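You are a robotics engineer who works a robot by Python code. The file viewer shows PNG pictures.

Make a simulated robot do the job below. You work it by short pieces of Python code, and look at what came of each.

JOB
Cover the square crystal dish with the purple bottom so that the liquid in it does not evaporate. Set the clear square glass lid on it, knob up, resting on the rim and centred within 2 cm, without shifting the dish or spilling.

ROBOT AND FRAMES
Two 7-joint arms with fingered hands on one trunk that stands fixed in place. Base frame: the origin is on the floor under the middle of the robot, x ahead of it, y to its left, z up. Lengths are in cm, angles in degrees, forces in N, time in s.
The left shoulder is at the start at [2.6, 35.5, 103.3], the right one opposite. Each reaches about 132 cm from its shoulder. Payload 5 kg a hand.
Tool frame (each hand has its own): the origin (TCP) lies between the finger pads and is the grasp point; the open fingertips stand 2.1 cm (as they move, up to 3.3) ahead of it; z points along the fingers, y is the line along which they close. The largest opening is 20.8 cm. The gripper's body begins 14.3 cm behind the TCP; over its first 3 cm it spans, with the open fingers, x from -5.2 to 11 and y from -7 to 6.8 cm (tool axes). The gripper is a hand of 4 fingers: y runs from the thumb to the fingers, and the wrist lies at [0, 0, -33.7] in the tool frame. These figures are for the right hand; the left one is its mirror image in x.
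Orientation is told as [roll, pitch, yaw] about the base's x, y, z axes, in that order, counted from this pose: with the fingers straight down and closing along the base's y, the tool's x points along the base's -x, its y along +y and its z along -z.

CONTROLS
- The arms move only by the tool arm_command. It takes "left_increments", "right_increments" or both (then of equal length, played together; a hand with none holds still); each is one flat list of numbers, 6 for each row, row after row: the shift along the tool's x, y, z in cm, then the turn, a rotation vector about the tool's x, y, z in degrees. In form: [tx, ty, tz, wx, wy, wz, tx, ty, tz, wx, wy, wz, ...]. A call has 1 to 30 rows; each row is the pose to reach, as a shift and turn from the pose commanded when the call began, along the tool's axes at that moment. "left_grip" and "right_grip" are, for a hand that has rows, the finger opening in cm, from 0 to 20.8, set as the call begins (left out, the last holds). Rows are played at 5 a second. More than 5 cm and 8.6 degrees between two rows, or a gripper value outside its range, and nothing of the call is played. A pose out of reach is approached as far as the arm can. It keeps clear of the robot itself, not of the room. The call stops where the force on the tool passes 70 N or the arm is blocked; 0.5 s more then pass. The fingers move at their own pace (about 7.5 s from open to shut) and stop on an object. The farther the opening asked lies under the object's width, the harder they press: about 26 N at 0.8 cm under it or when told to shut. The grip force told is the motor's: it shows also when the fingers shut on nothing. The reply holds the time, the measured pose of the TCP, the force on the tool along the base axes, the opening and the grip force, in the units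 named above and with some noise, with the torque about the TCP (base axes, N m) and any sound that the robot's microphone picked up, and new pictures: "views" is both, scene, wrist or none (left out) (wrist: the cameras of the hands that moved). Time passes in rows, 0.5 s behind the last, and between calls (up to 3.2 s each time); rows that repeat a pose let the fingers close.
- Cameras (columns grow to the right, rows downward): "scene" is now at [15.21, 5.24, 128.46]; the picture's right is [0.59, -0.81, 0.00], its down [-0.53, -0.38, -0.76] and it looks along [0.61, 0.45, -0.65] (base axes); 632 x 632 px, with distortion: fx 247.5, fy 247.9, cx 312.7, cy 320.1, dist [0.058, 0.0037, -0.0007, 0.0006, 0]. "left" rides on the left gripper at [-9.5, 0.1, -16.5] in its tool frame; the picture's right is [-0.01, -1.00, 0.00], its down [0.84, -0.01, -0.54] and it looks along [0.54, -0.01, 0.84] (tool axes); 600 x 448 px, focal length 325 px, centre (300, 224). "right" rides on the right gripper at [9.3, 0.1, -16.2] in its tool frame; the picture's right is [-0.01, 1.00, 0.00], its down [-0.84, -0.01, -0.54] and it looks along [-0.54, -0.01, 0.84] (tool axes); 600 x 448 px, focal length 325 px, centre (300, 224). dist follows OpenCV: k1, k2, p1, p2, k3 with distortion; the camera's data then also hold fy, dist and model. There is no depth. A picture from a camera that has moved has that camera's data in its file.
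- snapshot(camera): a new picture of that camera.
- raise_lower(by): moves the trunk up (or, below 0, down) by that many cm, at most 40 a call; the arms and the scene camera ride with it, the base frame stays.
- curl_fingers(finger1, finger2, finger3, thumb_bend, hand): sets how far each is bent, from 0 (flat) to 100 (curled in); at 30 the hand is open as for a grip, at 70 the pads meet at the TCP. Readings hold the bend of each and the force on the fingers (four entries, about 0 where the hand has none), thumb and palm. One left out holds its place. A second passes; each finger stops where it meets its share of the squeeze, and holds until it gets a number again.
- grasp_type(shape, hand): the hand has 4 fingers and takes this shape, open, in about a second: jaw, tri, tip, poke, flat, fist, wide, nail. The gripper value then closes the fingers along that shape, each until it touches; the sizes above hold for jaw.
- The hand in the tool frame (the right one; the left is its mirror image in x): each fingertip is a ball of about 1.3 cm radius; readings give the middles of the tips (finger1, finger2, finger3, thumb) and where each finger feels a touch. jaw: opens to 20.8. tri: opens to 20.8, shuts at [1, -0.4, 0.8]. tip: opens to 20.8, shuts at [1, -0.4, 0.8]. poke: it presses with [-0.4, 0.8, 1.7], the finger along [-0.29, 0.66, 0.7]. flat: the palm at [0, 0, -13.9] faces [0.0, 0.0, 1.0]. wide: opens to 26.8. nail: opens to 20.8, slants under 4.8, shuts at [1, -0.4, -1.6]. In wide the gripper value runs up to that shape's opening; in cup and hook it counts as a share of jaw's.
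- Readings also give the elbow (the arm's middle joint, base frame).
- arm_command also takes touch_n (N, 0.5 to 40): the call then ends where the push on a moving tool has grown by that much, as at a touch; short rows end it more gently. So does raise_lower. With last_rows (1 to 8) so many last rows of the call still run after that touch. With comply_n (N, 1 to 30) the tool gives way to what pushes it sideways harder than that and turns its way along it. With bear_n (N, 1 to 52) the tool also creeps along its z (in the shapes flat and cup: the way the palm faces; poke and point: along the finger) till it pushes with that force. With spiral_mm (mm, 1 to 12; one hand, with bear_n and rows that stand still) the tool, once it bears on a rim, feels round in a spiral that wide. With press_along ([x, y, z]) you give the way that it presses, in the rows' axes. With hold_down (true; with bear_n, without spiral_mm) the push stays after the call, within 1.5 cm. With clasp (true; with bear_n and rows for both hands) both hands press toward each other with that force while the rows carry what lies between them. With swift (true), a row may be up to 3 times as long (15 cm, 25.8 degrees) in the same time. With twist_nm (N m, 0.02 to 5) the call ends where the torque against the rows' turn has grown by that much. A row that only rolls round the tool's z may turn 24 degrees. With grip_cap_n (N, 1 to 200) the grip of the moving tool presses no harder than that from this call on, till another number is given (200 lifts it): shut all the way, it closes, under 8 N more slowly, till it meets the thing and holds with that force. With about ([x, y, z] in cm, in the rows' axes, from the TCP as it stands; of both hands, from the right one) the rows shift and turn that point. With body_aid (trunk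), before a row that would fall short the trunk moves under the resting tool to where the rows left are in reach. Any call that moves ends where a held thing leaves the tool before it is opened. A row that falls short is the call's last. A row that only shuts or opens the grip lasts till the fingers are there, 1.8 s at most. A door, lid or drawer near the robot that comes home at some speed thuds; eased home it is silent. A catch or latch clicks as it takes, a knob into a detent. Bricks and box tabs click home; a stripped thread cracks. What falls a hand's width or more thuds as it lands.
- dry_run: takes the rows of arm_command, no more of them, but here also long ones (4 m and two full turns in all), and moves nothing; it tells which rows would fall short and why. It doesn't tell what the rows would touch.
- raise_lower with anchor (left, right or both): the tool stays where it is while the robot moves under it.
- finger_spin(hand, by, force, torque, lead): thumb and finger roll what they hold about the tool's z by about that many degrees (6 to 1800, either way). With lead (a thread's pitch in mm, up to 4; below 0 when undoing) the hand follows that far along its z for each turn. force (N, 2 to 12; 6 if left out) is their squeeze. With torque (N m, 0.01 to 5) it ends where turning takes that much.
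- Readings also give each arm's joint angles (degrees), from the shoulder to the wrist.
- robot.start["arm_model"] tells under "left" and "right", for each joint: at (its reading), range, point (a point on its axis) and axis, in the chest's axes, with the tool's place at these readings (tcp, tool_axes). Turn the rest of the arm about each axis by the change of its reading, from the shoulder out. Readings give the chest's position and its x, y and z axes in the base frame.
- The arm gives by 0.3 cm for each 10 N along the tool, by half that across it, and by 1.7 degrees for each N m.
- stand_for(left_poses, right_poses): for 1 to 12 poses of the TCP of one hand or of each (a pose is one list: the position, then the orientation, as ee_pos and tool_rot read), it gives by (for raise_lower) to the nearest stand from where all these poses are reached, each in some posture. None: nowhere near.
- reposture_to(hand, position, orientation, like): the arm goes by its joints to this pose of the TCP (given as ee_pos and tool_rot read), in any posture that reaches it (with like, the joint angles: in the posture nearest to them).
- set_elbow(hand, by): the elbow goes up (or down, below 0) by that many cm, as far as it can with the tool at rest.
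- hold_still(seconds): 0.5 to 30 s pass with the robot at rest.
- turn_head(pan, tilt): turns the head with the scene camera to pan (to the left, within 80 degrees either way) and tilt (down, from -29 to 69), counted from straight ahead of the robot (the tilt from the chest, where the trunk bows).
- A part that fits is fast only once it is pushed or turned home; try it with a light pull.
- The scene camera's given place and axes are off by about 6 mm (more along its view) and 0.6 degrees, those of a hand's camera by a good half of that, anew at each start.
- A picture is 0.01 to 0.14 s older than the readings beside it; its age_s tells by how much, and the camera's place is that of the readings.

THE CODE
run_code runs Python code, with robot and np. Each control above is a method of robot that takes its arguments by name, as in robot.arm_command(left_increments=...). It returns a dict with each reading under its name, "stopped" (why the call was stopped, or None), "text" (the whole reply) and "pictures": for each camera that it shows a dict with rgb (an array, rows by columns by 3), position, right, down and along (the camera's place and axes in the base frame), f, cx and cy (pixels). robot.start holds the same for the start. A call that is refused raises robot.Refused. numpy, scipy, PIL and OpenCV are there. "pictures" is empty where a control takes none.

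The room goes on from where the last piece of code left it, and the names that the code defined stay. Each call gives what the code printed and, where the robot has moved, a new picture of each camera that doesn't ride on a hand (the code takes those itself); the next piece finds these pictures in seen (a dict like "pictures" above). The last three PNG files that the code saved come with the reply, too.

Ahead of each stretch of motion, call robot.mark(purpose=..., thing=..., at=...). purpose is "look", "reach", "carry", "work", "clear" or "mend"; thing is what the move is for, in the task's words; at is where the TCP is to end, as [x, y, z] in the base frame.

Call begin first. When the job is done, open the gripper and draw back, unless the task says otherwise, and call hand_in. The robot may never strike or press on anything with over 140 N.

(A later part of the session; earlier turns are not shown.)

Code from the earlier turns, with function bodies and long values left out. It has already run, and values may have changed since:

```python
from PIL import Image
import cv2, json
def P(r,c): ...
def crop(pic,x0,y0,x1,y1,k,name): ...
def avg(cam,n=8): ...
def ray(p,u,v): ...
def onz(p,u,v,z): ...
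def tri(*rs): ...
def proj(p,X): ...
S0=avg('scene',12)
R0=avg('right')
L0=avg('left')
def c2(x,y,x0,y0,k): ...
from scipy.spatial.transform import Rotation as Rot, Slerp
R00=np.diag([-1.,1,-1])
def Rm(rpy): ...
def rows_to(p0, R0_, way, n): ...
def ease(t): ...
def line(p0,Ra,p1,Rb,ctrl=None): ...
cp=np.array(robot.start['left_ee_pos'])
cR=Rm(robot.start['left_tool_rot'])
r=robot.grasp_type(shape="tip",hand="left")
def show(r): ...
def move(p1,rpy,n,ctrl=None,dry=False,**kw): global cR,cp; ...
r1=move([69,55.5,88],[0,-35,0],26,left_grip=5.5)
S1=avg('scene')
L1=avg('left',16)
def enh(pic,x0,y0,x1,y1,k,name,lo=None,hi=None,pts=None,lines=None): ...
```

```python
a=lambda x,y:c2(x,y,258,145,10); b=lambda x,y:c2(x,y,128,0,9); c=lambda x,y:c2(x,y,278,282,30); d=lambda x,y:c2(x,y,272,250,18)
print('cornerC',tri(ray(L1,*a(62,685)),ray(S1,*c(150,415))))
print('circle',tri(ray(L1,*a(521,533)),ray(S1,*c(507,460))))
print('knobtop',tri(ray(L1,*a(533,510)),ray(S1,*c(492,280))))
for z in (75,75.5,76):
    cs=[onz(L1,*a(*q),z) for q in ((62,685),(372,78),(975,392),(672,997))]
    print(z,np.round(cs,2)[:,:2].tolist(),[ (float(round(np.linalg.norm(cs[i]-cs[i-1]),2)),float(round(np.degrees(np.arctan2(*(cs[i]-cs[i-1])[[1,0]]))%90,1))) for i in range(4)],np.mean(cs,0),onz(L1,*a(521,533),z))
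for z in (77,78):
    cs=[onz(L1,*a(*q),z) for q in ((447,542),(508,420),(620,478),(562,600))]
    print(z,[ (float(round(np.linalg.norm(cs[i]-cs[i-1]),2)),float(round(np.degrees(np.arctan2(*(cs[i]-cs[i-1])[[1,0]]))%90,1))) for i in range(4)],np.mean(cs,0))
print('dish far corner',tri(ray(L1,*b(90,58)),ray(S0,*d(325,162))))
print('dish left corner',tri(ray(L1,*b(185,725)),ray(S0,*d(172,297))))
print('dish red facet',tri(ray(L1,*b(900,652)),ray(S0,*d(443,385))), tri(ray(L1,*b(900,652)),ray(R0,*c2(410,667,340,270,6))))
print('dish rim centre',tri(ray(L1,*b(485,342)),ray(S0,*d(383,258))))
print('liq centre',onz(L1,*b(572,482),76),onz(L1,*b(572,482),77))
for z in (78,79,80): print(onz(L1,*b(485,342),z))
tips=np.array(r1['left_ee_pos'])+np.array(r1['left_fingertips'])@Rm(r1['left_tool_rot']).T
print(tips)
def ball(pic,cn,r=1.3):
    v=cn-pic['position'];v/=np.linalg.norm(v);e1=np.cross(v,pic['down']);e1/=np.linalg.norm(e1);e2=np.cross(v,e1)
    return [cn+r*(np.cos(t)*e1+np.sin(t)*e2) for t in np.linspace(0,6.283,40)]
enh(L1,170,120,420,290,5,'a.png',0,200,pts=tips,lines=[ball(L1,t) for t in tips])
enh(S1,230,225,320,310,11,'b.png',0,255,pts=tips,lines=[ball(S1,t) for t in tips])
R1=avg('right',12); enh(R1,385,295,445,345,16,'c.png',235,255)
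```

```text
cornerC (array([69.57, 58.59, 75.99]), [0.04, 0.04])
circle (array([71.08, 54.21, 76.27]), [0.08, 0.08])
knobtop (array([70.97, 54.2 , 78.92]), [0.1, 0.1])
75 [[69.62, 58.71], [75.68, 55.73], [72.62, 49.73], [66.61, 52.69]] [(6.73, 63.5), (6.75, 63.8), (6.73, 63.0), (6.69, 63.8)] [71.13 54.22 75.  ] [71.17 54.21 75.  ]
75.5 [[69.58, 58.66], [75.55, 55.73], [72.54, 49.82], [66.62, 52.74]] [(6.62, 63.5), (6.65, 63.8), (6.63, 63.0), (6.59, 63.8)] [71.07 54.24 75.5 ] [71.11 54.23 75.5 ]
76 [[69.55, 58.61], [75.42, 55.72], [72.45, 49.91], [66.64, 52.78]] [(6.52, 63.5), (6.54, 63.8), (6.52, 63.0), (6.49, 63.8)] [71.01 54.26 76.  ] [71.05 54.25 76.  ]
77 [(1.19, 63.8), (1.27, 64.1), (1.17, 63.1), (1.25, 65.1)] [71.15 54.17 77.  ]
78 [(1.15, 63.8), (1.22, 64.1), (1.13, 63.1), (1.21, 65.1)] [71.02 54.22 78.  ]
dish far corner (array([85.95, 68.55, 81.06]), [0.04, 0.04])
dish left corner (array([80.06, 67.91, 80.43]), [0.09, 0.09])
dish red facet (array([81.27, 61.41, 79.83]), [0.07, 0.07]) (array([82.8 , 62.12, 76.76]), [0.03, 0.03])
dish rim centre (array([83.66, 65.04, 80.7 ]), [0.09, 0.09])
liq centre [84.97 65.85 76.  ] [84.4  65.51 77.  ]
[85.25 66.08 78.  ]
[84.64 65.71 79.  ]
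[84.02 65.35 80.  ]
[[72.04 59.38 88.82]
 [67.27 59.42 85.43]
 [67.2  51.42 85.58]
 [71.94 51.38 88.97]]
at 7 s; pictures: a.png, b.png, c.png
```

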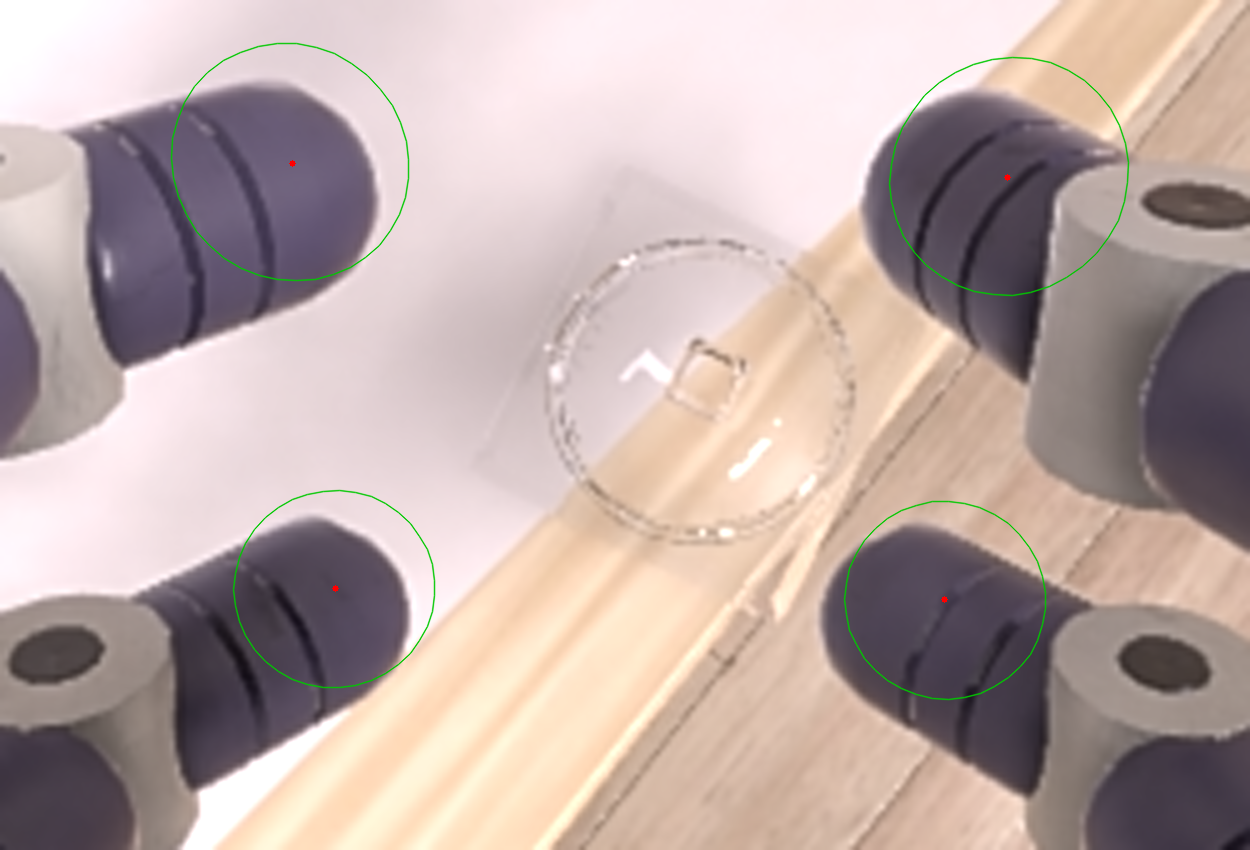

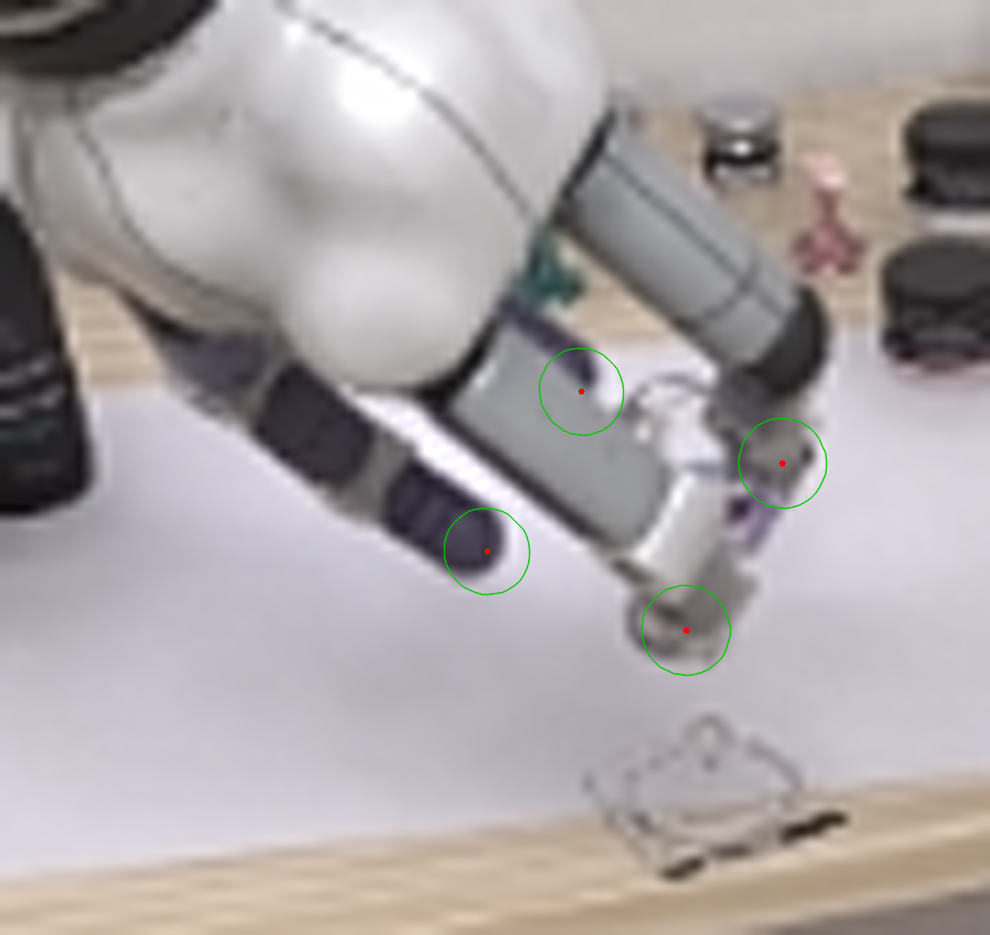

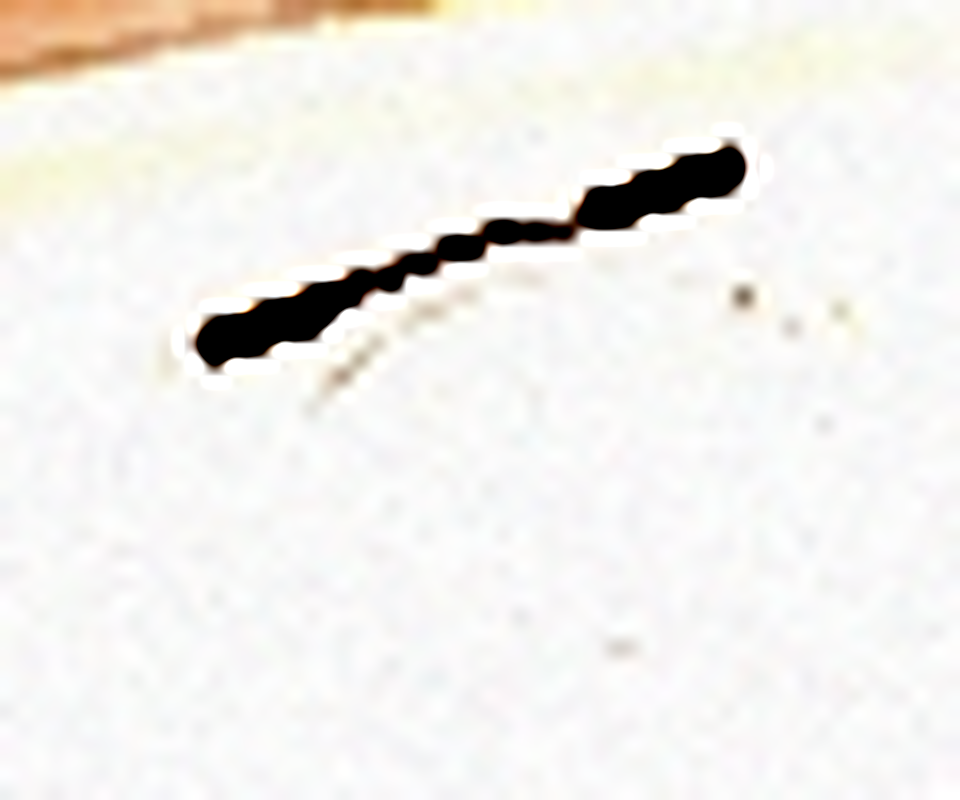

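```python
PIN=np.array([2.92,0,0.85])
def tcp_for(M,rpy): return np.array(M,float)-Rm(rpy)@PIN
G=[0,-45,-26.5]
pre=tcp_for([67.4,55.8,81.8],G);print(pre)
print(robot.stand_for(left_poses=[list(map(float,pre))+G,list(map(float,tcp_for([71.1,53.9,77.9],G)))+G,list(map(float,tcp_for([84,65,83],[0,-45,9])))+[0,-45,9]])['text'])
move(pre,G,9,dry=True)
robot.mark(purpose="reach",thing="clear square glass lid",at=[float(x) for x in pre])
r2=move(pre,G,9,left_grip=3.2)
L2=avg('left',16);S2=avg('scene',12);Image.fromarray(L2['rgb']).resize((1200,896),Image.BICUBIC).save('l.png')
print({k:v for k,v in L2.items() if k[:3]!='rgb'})
u,v=proj(L2,[71,54.2,76.5])[0].astype(int);print(u,v)
enh(L2,u-55,v-55,u+55,v+55,10,'a.png',60,235)
```

```text
[68.71 55.15 84.47]
by: 0.0
every row is in reach
left fingertips at the last pose, as now bent (base frame): [[73.0, 57.5, 85.9], [69.3, 59.3, 81.8], [65.7, 52.2, 81.8], [69.3, 50.4, 86.0]]
time: 8.9
left_ee_pos: [68.85, 55.2, 84.56]
left_tool_rot: [0.0, -45.3, -26.7]
left_ft_force: [0.0, -0.7, 0.1]
left_torque: [-0.01, -0.03, 0.01]
left_opening: 3.18
left_finger_force: 0.1
left_shape: tip
left_bend: [64.0, 64.0, 64.0, 64.0]
left_finger forces: [0.0, 0.1, 0.0, 0.0, 0.0, 0.0]
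left_fingertips: [[-2.99, 2.86, 0.8], [2.96, 2.81, 0.82], [2.94, -2.78, 0.83], [-2.95, -2.92, 0.92]]
left_joint angles: [-1.2, 83.8, 12.9, 121.6, -93.4, 57.0, -85.2]
left_elbow: [6.26, 86.62, 98.33]
left joints allow a turn about the tool's z of: [80.0, -260.0]
chest position: [0.58, -0.03, 103.25]
stopped: None
{'position': array([ 64.27,  57.6 , 103.02]), 'right': array([-0.44, -0.9 ,  0.01]), 'down': array([-0.88,  0.43, -0.22]), 'along': array([ 0.19, -0.11, -0.98]), 'f': 324.7, 'cx': 300.0, 'cy': 224.0, 'age_s': 0.034}
298 206
at 9 s; pictures: scene, l.png, a.png
```

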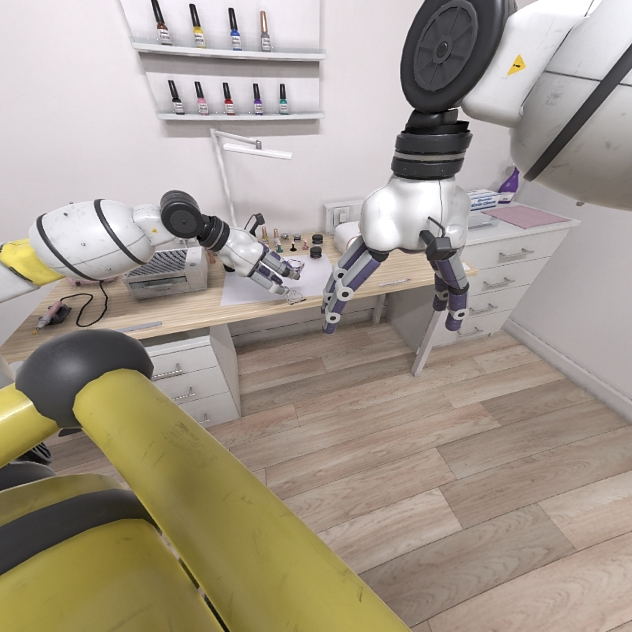

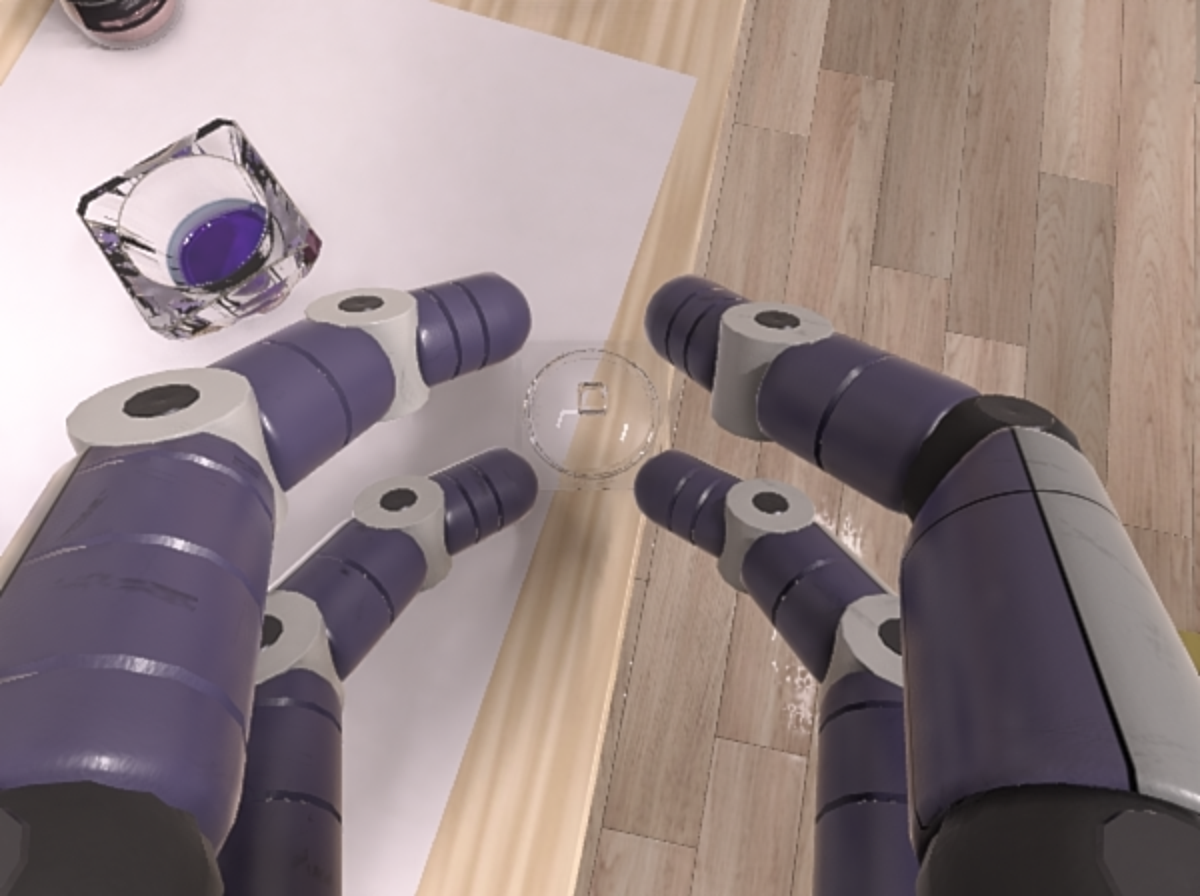

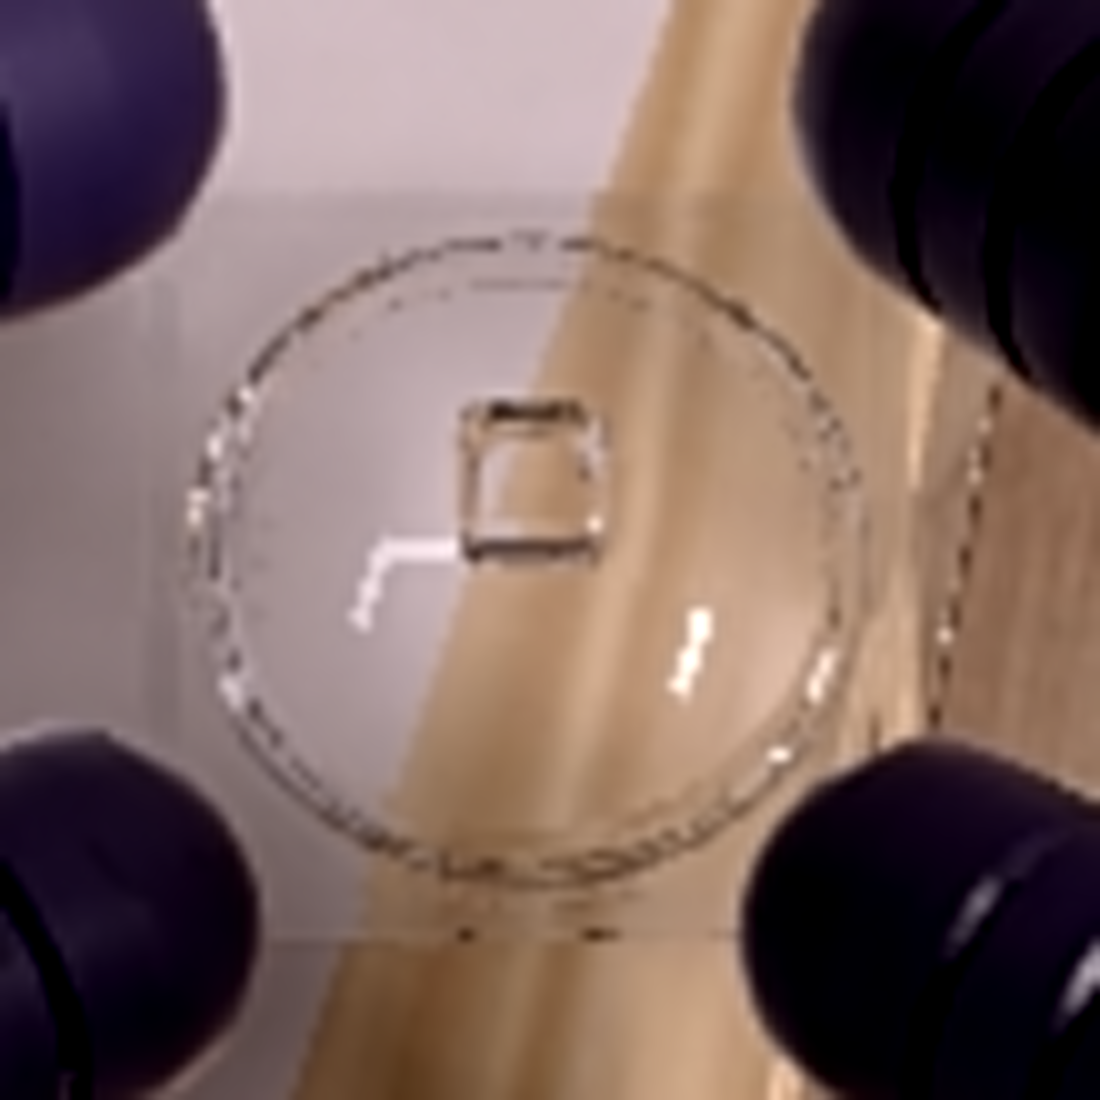

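```python
enh(L2,30,50,170,180,8,'a.png',0,255)
def ortho(pic,x0,x1,y0,y1,z,res):
    xs=np.arange(x1,x0,-res);ys=np.arange(y1,y0,-res)
    X,Y=np.meshgrid(xs,ys,indexing='ij');Pn=np.stack([X.ravel(),Y.ravel(),np.full(X.size,z)],1)
    uv=proj(pic,Pn); uv[((Pn-pic['position'])@pic['along'])<1]=-100
    uv=uv.reshape(*X.shape,2).astype(np.float32)
    return cv2.remap(pic['rgbf'].astype(np.float32),uv[...,0],uv[...,1],cv2.INTER_LINEAR)
Image.fromarray(np.hstack([ortho(p,20,150,-40,60,0,0.2) for p in (L0,L1,L2)]).astype(np.uint8)).save('b.png')
tips2=np.array(r2['left_ee_pos'])+np.array(r2['left_fingertips'])@Rm(r2['left_tool_rot']).T
enh(S2,255,245,320,310,16,'c.png',0,255,pts=tips2,lines=[ball(S2,t) for t in tips2])
print(tips2,proj(L2,tips2))
for h,p in (('left',L0),('right',R0)):
    s=robot.start;Rr=Rm(s[h+'_tool_rot']);t=np.array(s[h+'_ee_pos'])+np.array(s[h+'_fingertips'])@Rr.T;print(h,proj(p,t),Rr.T@(p['position']-s[h+'_ee_pos']))
```

```text
[[72.52 56.55 86.12]
 [68.77 58.38 81.88]
 [66.28 53.38 81.89]
 [69.98 51.37 86.01]] [[249.22 153.05]
 [256.21 239.58]
 [340.9  240.42]
 [351.91 154.59]]
left [[ 88.06 154.25]
 [118.48 240.53]
 [473.12 244.83]
 [503.57 160.41]] [ -9.56   0.01 -16.53]
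right [[514.93 154.74]
 [482.95 240.24]
 [125.26 245.53]
 [ 91.45 160.39]] [  9.44  -0.11 -16.17]
at 9 s; pictures: a.png, b.png, c.png
```

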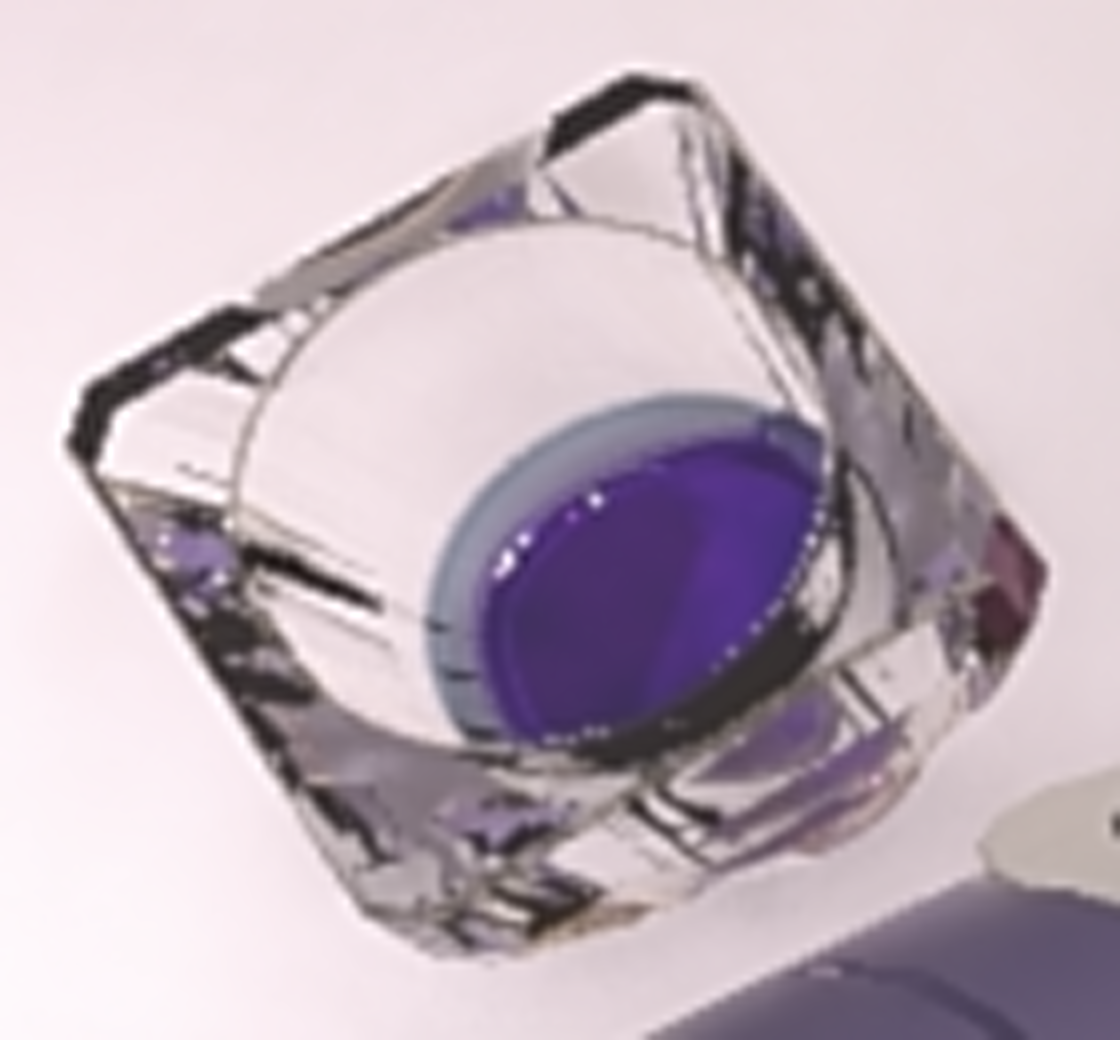

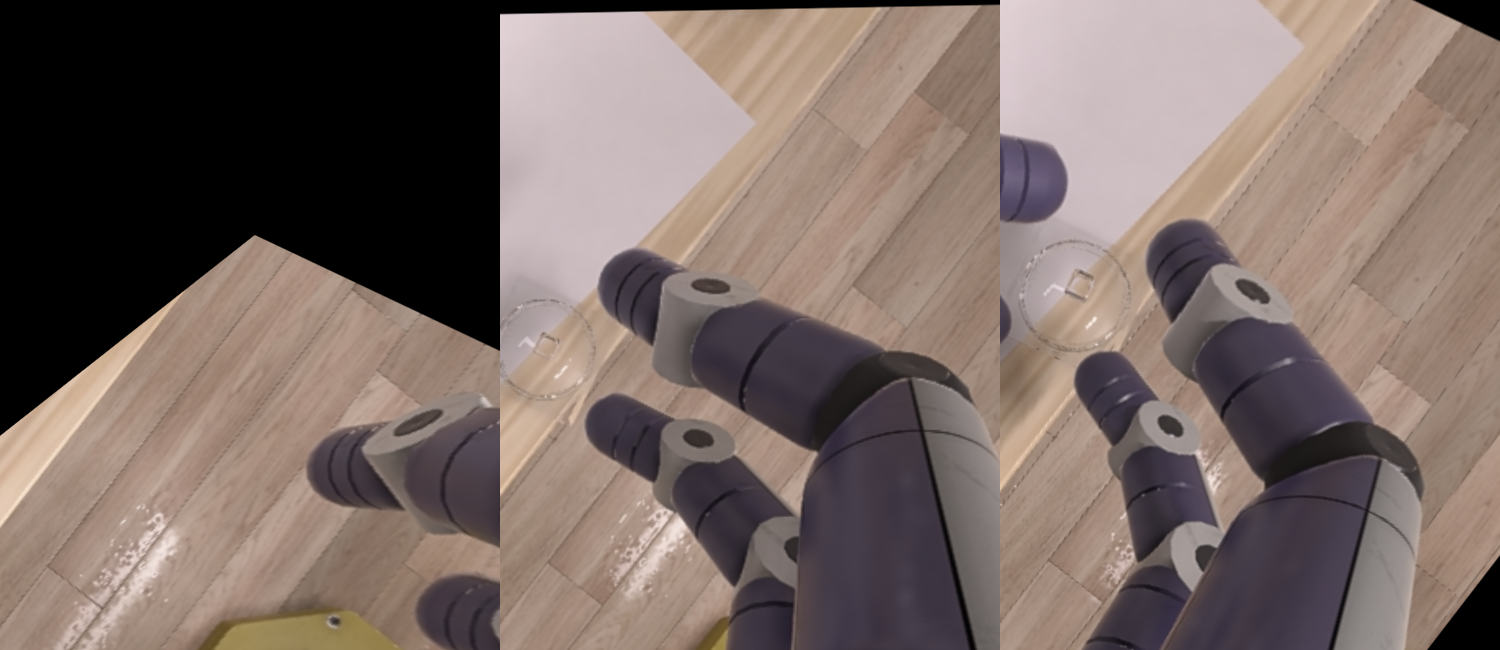

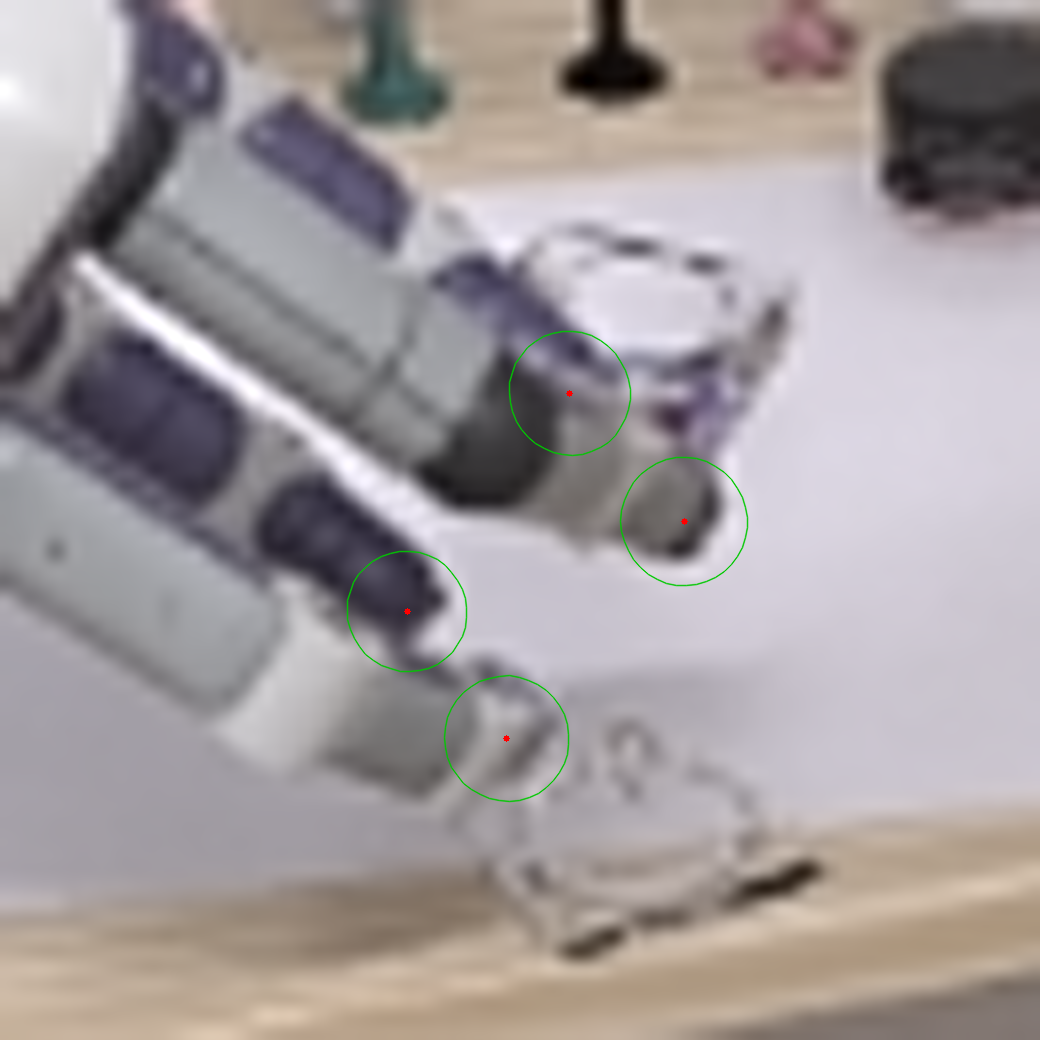

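```python
from scipy.optimize import least_squares
def corr(p,x):
    q=dict(p);A=np.stack([p['right'],p['down'],p['along']],1);U,_,Vt=np.linalg.svd(A);A=U@Vt
    q['position']=p['position']+A@x[:3];B=A@Rot.from_rotvec(x[3:6],degrees=True).as_matrix()
    q['right'],q['down'],q['along']=B.T;return q
Ls=[L0,L1,L2]
O=[ortho(p,20,150,-40,60,0,0.2).mean(2) for p in Ls]
O=[cv2.GaussianBlur(o,(0,0),1.2)-cv2.GaussianBlur(o,(0,0),6) for o in O]
fl=[]
for i,j,cx,cy in [(1,2,362,148),(1,2,420,95),(1,2,460,135),(1,2,400,305),(1,2,368,290),(1,2,335,130),(0,1,55,570),(0,1,85,605),(0,2,405,385)]:
    T=O[i][cy-16:cy+16,cx-16:cx+16];W=O[j][cy-22:cy+22,cx-22:cx+22]
    m=cv2.matchTemplate(W,T,cv2.TM_CCOEFF_NORMED);mm=cv2.resize(m,None,fx=10,fy=10,interpolation=cv2.INTER_CUBIC)
    yy,xx=np.unravel_index(mm.argmax(),mm.shape);dx,dy=(xx+.5)/10-.5-6,(yy+.5)/10-.5-6
    print(i,j,round(dx,2),round(dy,2),round(float(m.max()),2))
    if m.max()>0.7: fl.append((i,j,proj(Ls[i],[150-cy*.2,60-cx*.2,0])[0],proj(Ls[j],[150-(cy+dy)*.2,60-(cx+dx)*.2,0])[0]))
e=lambda x,y:c2(x,y,243,151,10); g_=lambda x,y:c2(x,y,30,50,8); h_=lambda x,y:c2(x,y,0,0,2); s2=lambda x,y:c2(x,y,255,245,16)
rim1=[b(*q) for q in [(222,192),(290,110),(430,43),(500,37),(600,52),(690,105),(750,175),(188,330),(212,465),(260,545),(340,608)]]
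rim2=[g_(*q) for q in [(232,510),(250,420),(300,330),(400,255),(480,228),(580,217),(690,243),(780,330),(830,450),(300,685),(380,730),(470,750),(245,600)]]
print([round(float(v),2) for v in (e(262,930)[0]/2+e(742,925)[0]/2,proj(L2,tips2)[1:3,0].mean(),e(225,95)[0]/2+e(795,95)[0]/2,proj(L2,tips2)[[0,3],0].mean())])
def res(x,pr=False):
    C=[corr(p,x[:6]) for p in Ls];S=corr(S0,x[6:12]);r=list(x[:3]/0.25)+list(x[3:6]/0.25)+list(x[6:9]/0.5)+list(x[9:12]/0.4)
    for i,j,p,q in fl: r+=list((onz(C[i],*p,0)-onz(C[j],*q,0))[:2]/0.2)
    lid=x[12:15];kz=x[15];dish=x[16:19];dr=x[19];mat=x[20:23];kn=np.array([lid[0],lid[1],kz])
    for cam,X,uv,sg in [(C[1],lid,a(521,533),.4),(C[2],lid,e(532,563),.4),(S,lid,c(507,460),.4),(C[1],kn,a(533,510),.4),(C[2],kn,e(533,481),.4),(S,kn,c(492,312),.4),(S,dish,d(383,258),.5),(C[1],mat,h_(872,130),.6),(C[2],mat,h_(697,77),.6)]:
        r+=list((proj(cam,X)[0]-uv)/sg)
    for cam,ps in ((C[1],rim1),(C[2],rim2)):
        r+=[(np.linalg.norm((onz(cam,*q,dish[2])-dish))-dr)/0.07 for q in ps]
    t=proj(C[2],tips2)
    r+=list((t[1:3].mean(0)-(np.array(e(262,930))+e(742,925))/2)/[.7,2.5]);r+=list((t[[0,3]].mean(0)-(np.array(e(225,95))+e(795,95))/2)/[.7,3])
    r+=list((proj(S,tips2[1])[0]-s2(390,588))/.7)+list((proj(S,tips2[3])[0]-s2(668,506))/.7)+list((proj(S,tips[1])[0]-c2(468,540,230,225,11))/.7)
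    return np.array(r)
x0=np.r_[np.zeros(12),71,54,76,78,84,65,80,2.7,85,40,75]
so=least_squares(res,x0);x=so.x;print(x[:6],x[6:12],'\nlid',x[12:16],'dish',x[16:20],'mat',x[20:]);print(np.sqrt(np.diag(np.linalg.inv(so.jac.T@so.jac))));print(so.fun)
XC=x[:6].copy();XS=x[6:12].copy();C2=corr(L2,XC);C1=corr(L1,XC);dish=x[16:19].copy();knob=np.array([x[12],x[13],x[15]])
for cam,f,prs in ((C2,g_,[((88,383),(632,68)),((64,448),(362,912)),((700,82),(1010,515))]),(C1,b,[((70,95),(170,712)),((822,5),(920,590))])):
    for p,q in prs:
        A,B=onz(cam,*f(*p),dish[2]-.2),onz(cam,*f(*q),dish[2]-.2);v=(B-A)[:2];v/=np.linalg.norm(v);w=(A-dish)[:2]
        print('edge angle',round(np.degrees(np.arctan2(v[1],v[0]))%90,1),'dist',round(abs(v[0]*w[1]-v[1]*w[0]),2))
```

```text
1 2 -0.45 -3.75 0.93
1 2 0.35 -5.15 0.97
1 2 0.35 -4.75 0.96
1 2 0.45 -3.65 0.93
1 2 0.35 -3.85 0.96
1 2 -0.35 -4.55 0.89
0 1 0.25 -3.65 0.97
0 1 1.15 -4.35 0.64
0 2 1.75 -6.35 0.75
[292.75, 298.55, 293.55, 300.56]
[ 0.2  -0.38  0.28 -0.05  0.48  0.27] [ 0.1  -0.02  0.08 -0.32  0.24  0.07] 
lid [71.38 53.77 75.68 77.97] dish [84.6  64.89 79.47  2.91] mat [84.72 41.37 75.47]
[0.04 0.07 0.17 0.09 0.06 0.11 0.38 0.38 0.48 0.24 0.25 0.36 0.06 0.04
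 0.17 0.16 0.15 0.09 0.17 0.03 0.26 0.22 0.41]
[ 0.79 -1.53  1.11 -0.18  1.93  1.09  0.2  -0.04  0.16 -0.79  0.61  0.19
 -0.55 -1.12 -1.58 -0.6  -1.28 -0.73 -0.87 -0.2  -1.09 -0.22 -1.34 -0.94
 -0.86  0.32  1.59  1.45  0.35  1.06 -0.46 -0.5  -0.13  0.21  0.59 -0.64
 -0.44  0.63  0.37 -0.49  0.53  1.21 -0.01 -0.01  0.01  0.   -0.87 -0.55
 -0.11  0.08  0.81  0.68  0.37 -1.7  -1.04 -0.14  0.28 -0.22 -0.1   0.86
  0.6  -0.   -0.   -0.19 -1.83  0.02  1.09  0.77  0.87  0.34  0.1   1.03
  0.49 -0.21 -0.55  0.15 -0.61 -0.58  0.25 -0.52]
edge angle 10.7 dist 3.7
edge angle 10.4 dist 3.61
edge angle 10.2 dist 3.57
edge angle 10.2 dist 3.55
edge angle 10.0 dist 3.61
at 9 s; pictures: none, as the robot has not moved
```

```python
def Mof(r):
    return np.array(r['left_ee_pos'])+Rm(r['left_tool_rot'])@np.mean(np.array(r['left_fingertips'])[1:3],0)
t=tcp_for([71.28,53.77,79.2],G)
robot.mark(purpose="reach",thing="knob of the clear square glass lid",at=[float(v) for v in tcp_for([71.33,53.8,78.3],G)])
r3=move(t,G,7,left_grip=2.0)
print(Mof(r3))
L3=avg('left',12);C3=corr(L3,XC);S3=corr(avg('scene',10),XS)
tips3=np.array(r3['left_ee_pos'])+np.array(r3['left_fingertips'])@Rm(r3['left_tool_rot']).T
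enh(C3,238,185,348,295,10,'a.png',20,235,pts=list(tips3[1:3])+[knob],lines=[ball(C3,t,1.27) for t in tips3[1:3]])
enh(S3,272,272,317,312,24,'b.png',0,255)
```

```text
time: 10.6
left_ee_pos: [72.8, 53.01, 82.0]
left_tool_rot: [0.0, -45.0, -26.5]
left_ft_force: [-0.1, -0.1, 0.0]
left_torque: [0.02, 0.0, 0.01]
left_opening: 2.06
left_finger_force: 0.1
left_shape: tip
left_bend: [66.0, 66.0, 66.0, 66.0]
left_finger forces: [0.0, 0.0, 0.0, 0.0, 0.0, 0.0]
left_fingertips: [[-2.85, 2.36, 0.79], [2.89, 2.3, 0.89], [2.84, -2.32, 0.78], [-2.9, -2.24, 0.81]]
left_joint angles: [-16.2, 104.7, 11.5, 118.8, -87.2, 32.9, -81.0]
left_elbow: [10.02, 84.8, 115.05]
left joints allow a turn about the tool's z of: [90.0, -360.0]
chest position: [0.59, -0.03, 103.29]
stopped: None
[71.51 53.64 79.38]
at 11 s; pictures: scene, a.png, b.png
```

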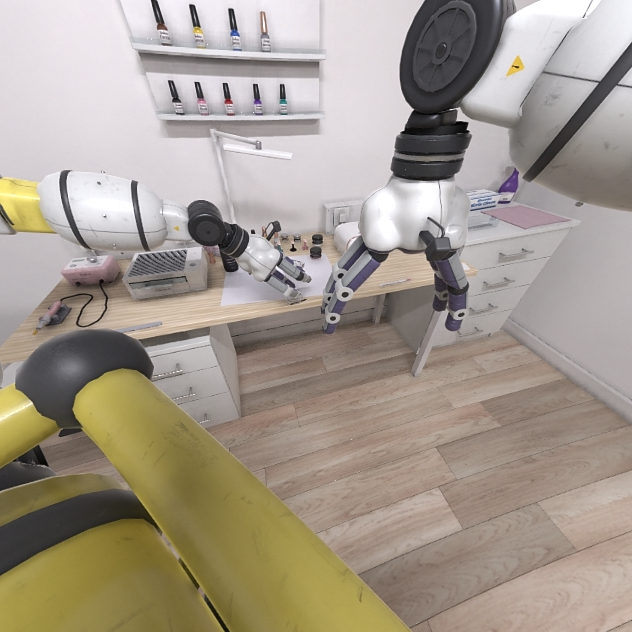

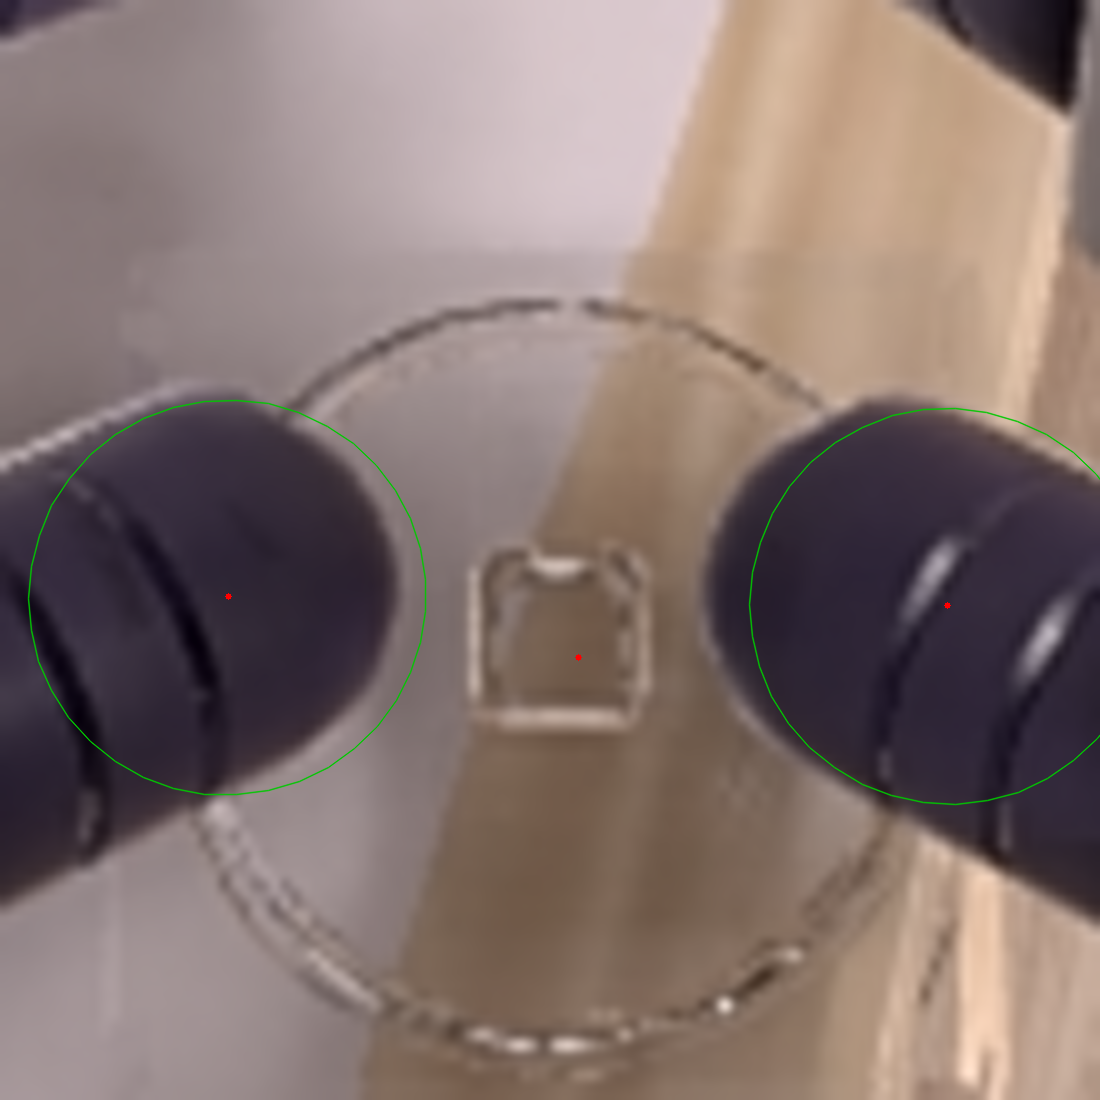

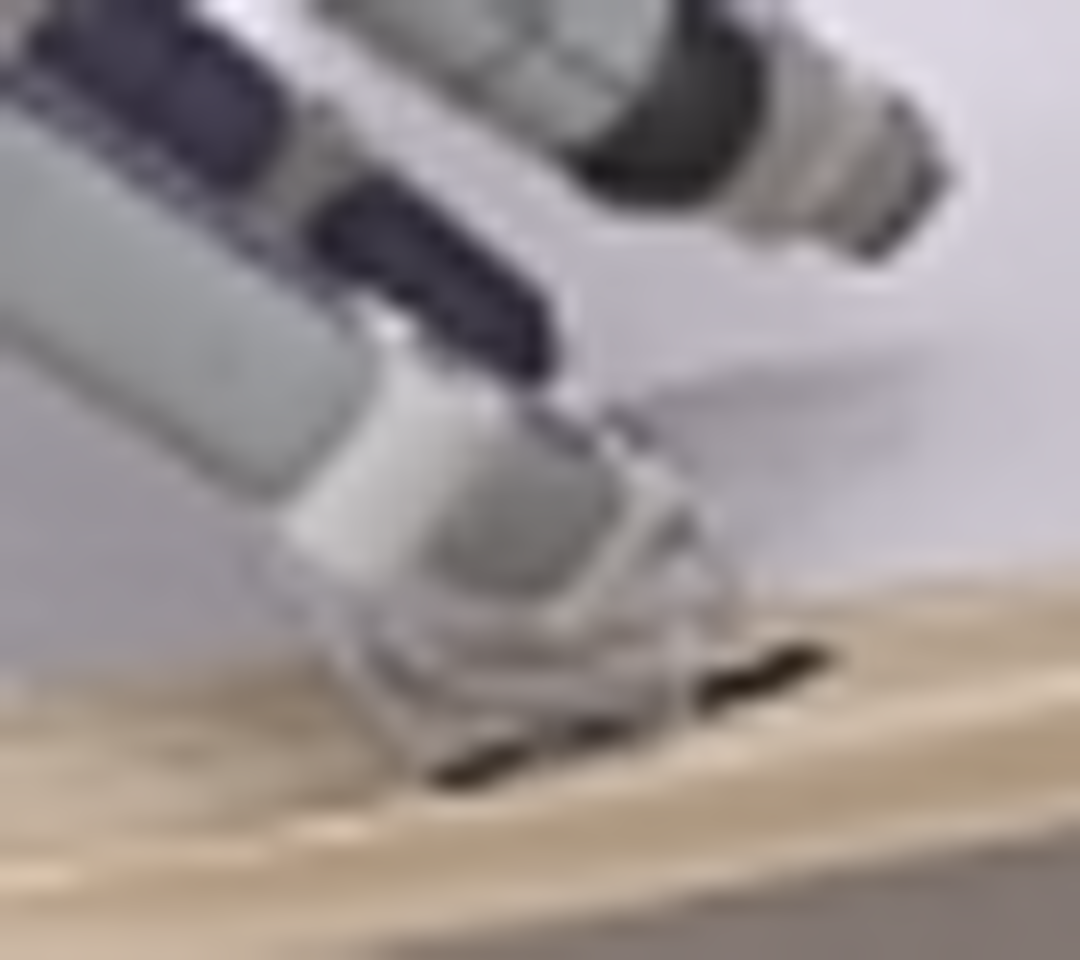

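```python
# pose now, from the camera's data
def camA(p):
    A=np.stack([p['right'],p['down'],p['along']],1);U,_,Vt=np.linalg.svd(A);return U@Vt
Rs=Rm(robot.start['left_tool_rot']);A_t=Rs.T@camA(L0);p_t=Rs.T@(L0['position']-robot.start['left_ee_pos'])
def pose_from(p):
    R=camA(p)@A_t.T;return p['position']-R@p_t,R
for p in (L2,L3):
    pp,RR=pose_from(p);print(pp,Rot.from_matrix(RR@R00).as_euler('xyz',degrees=True),'M',pp+RR@PIN)
fw=np.array([np.cos(np.radians(-26.5)),np.sin(np.radians(-26.5)),0]);lf=np.array([-fw[1],fw[0],0])
def shifts(ds,**kw):
    global cp,cR
    rows=[]
    for dd in ds: rows+=[float(v) for v in cR.T@np.array(dd,float)]+[0.,0.,0.]
    r=robot.arm_command(left_increments=rows,**kw)
    if r['stopped'] is None: cp=cp+np.array(ds[-1],float)
    else: cp=np.array(r['left_ee_pos'])
    show(r);print('M',Mof(r));return r
r4=shifts([(-0.14*fw-0.04*lf)*min(1,i/3)+[0,0,-0.085*i] for i in range(1,17)],touch_n=2.0)
L4=avg('left',8);pp,RR=pose_from(L4);print('M',pp+RR@PIN)
enh(L4,238,185,348,295,10,'a.png',20,235)
```

```text
[68.76 55.38 84.59] [  0.13 -45.26 -26.64] M [67.46 56.03 81.92]
[72.81 53.34 81.8 ] [  0.13 -44.99 -26.52] M [71.51 54.   79.13]
time: 13.6
left_ee_pos: [72.61, 53.17, 81.02]
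left_tool_rot: [0.0, -45.2, -26.6]
left_ft_force: [-0.1, -0.1, 1.5]
left_torque: [0.04, -0.01, -0.01]
left_opening: 2.05
left_finger_force: 0.1
left_shape: tip
left_bend: [66.0, 66.0, 66.0, 66.0]
left_finger forces: [0.0, 1.2, 0.2, 0.0, 0.0, 0.1]
left_fingertips: [[-2.85, 2.36, 0.79], [2.89, 2.3, 0.89], [2.84, -2.32, 0.78], [-2.9, -2.24, 0.81]]
left_touch: [-, [3.7, 1.96, 2.3], -, -]
left_joint angles: [-16.4, 104.1, 10.8, 119.1, -88.5, 32.3, -80.6]
left_elbow: [9.96, 84.8, 114.75]
left joints allow a turn about the tool's z of: [90.0, -360.0]
chest position: [0.57, -0.02, 103.29]
stopped in row 13 (left hand): the force on the tool changed by as much as was asked; the commanded pose now lies on the row's line, as far along as the tool got
stopped: stopped in row 13 (left hand): the force on the tool changed by as much as was asked; the commanded pose now lies on the row's line, as far along as the tool got
M [71.33 53.8  78.4 ]
M [71.19 54.02 78.17]
at 14 s; pictures: scene, a.png
```

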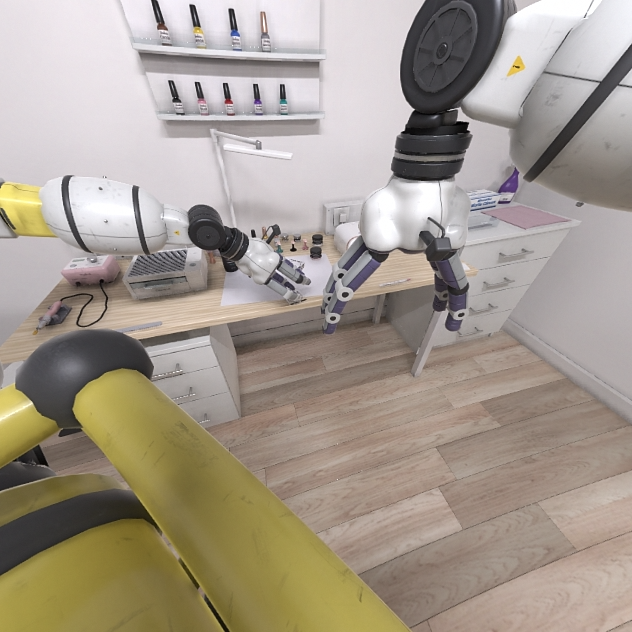

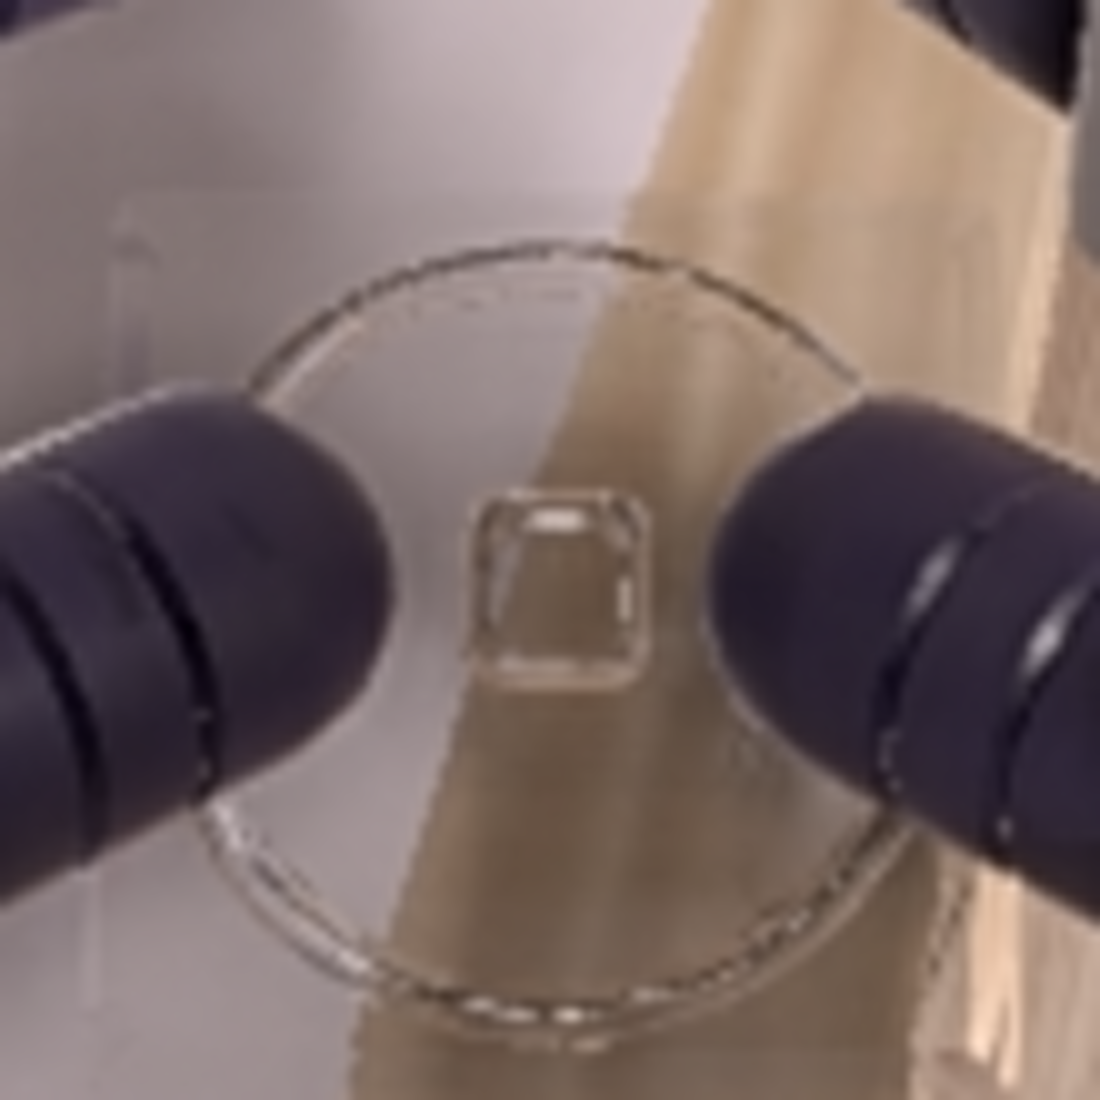

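```python
r5=shifts([np.array([0,0,0.2])*min(1,i/2)-0.05*lf for i in range(1,9)],left_grip=0,grip_cap_n=7.5)
L5=avg('left',8);pp,RR=pose_from(L5);print('M',pp+RR@PIN)
enh(L5,238,185,348,295,10,'a.png',20,235)
Image.fromarray(L5['rgb']).resize((1200,896),Image.BICUBIC).save('l.png')
```

```text
time: 15.3
left_ee_pos: [72.55, 53.17, 81.23]
left_tool_rot: [0.0, -45.2, -26.6]
left_ft_force: [0.3, -0.2, 1.2]
left_mean force: [0.05, -0.13, 1.35]
left_torque: [0.01, 0.01, -0.01]
left_opening: 0.28
left_finger_force: 2.5
left_shape: tip
left_bend: [71.0, 69.0, 68.0, 70.0]
left_finger forces: [0.0, 4.6, 4.2, 0.1, 0.0, 0.0]
left_fingertips: [[-2.92, 1.13, 0.76], [2.92, 1.6, 0.94], [2.88, -1.77, 0.88], [-2.92, -1.27, 0.78]]
left_touch: [-, [3.33, 0.96, 1.49], [3.22, -0.85, 1.23], -]
left_joint angles: [-16.3, 104.2, 10.9, 119.1, -88.3, 32.4, -80.6]
left_elbow: [9.9, 84.6, 114.79]
left joints allow a turn about the tool's z of: [90.0, -360.0]
chest position: [0.57, -0.02, 103.29]
stopped: None
M [71.26 53.72 78.53]
M [71.19 53.83 78.56]
at 15 s; pictures: scene, a.png, l.png
```

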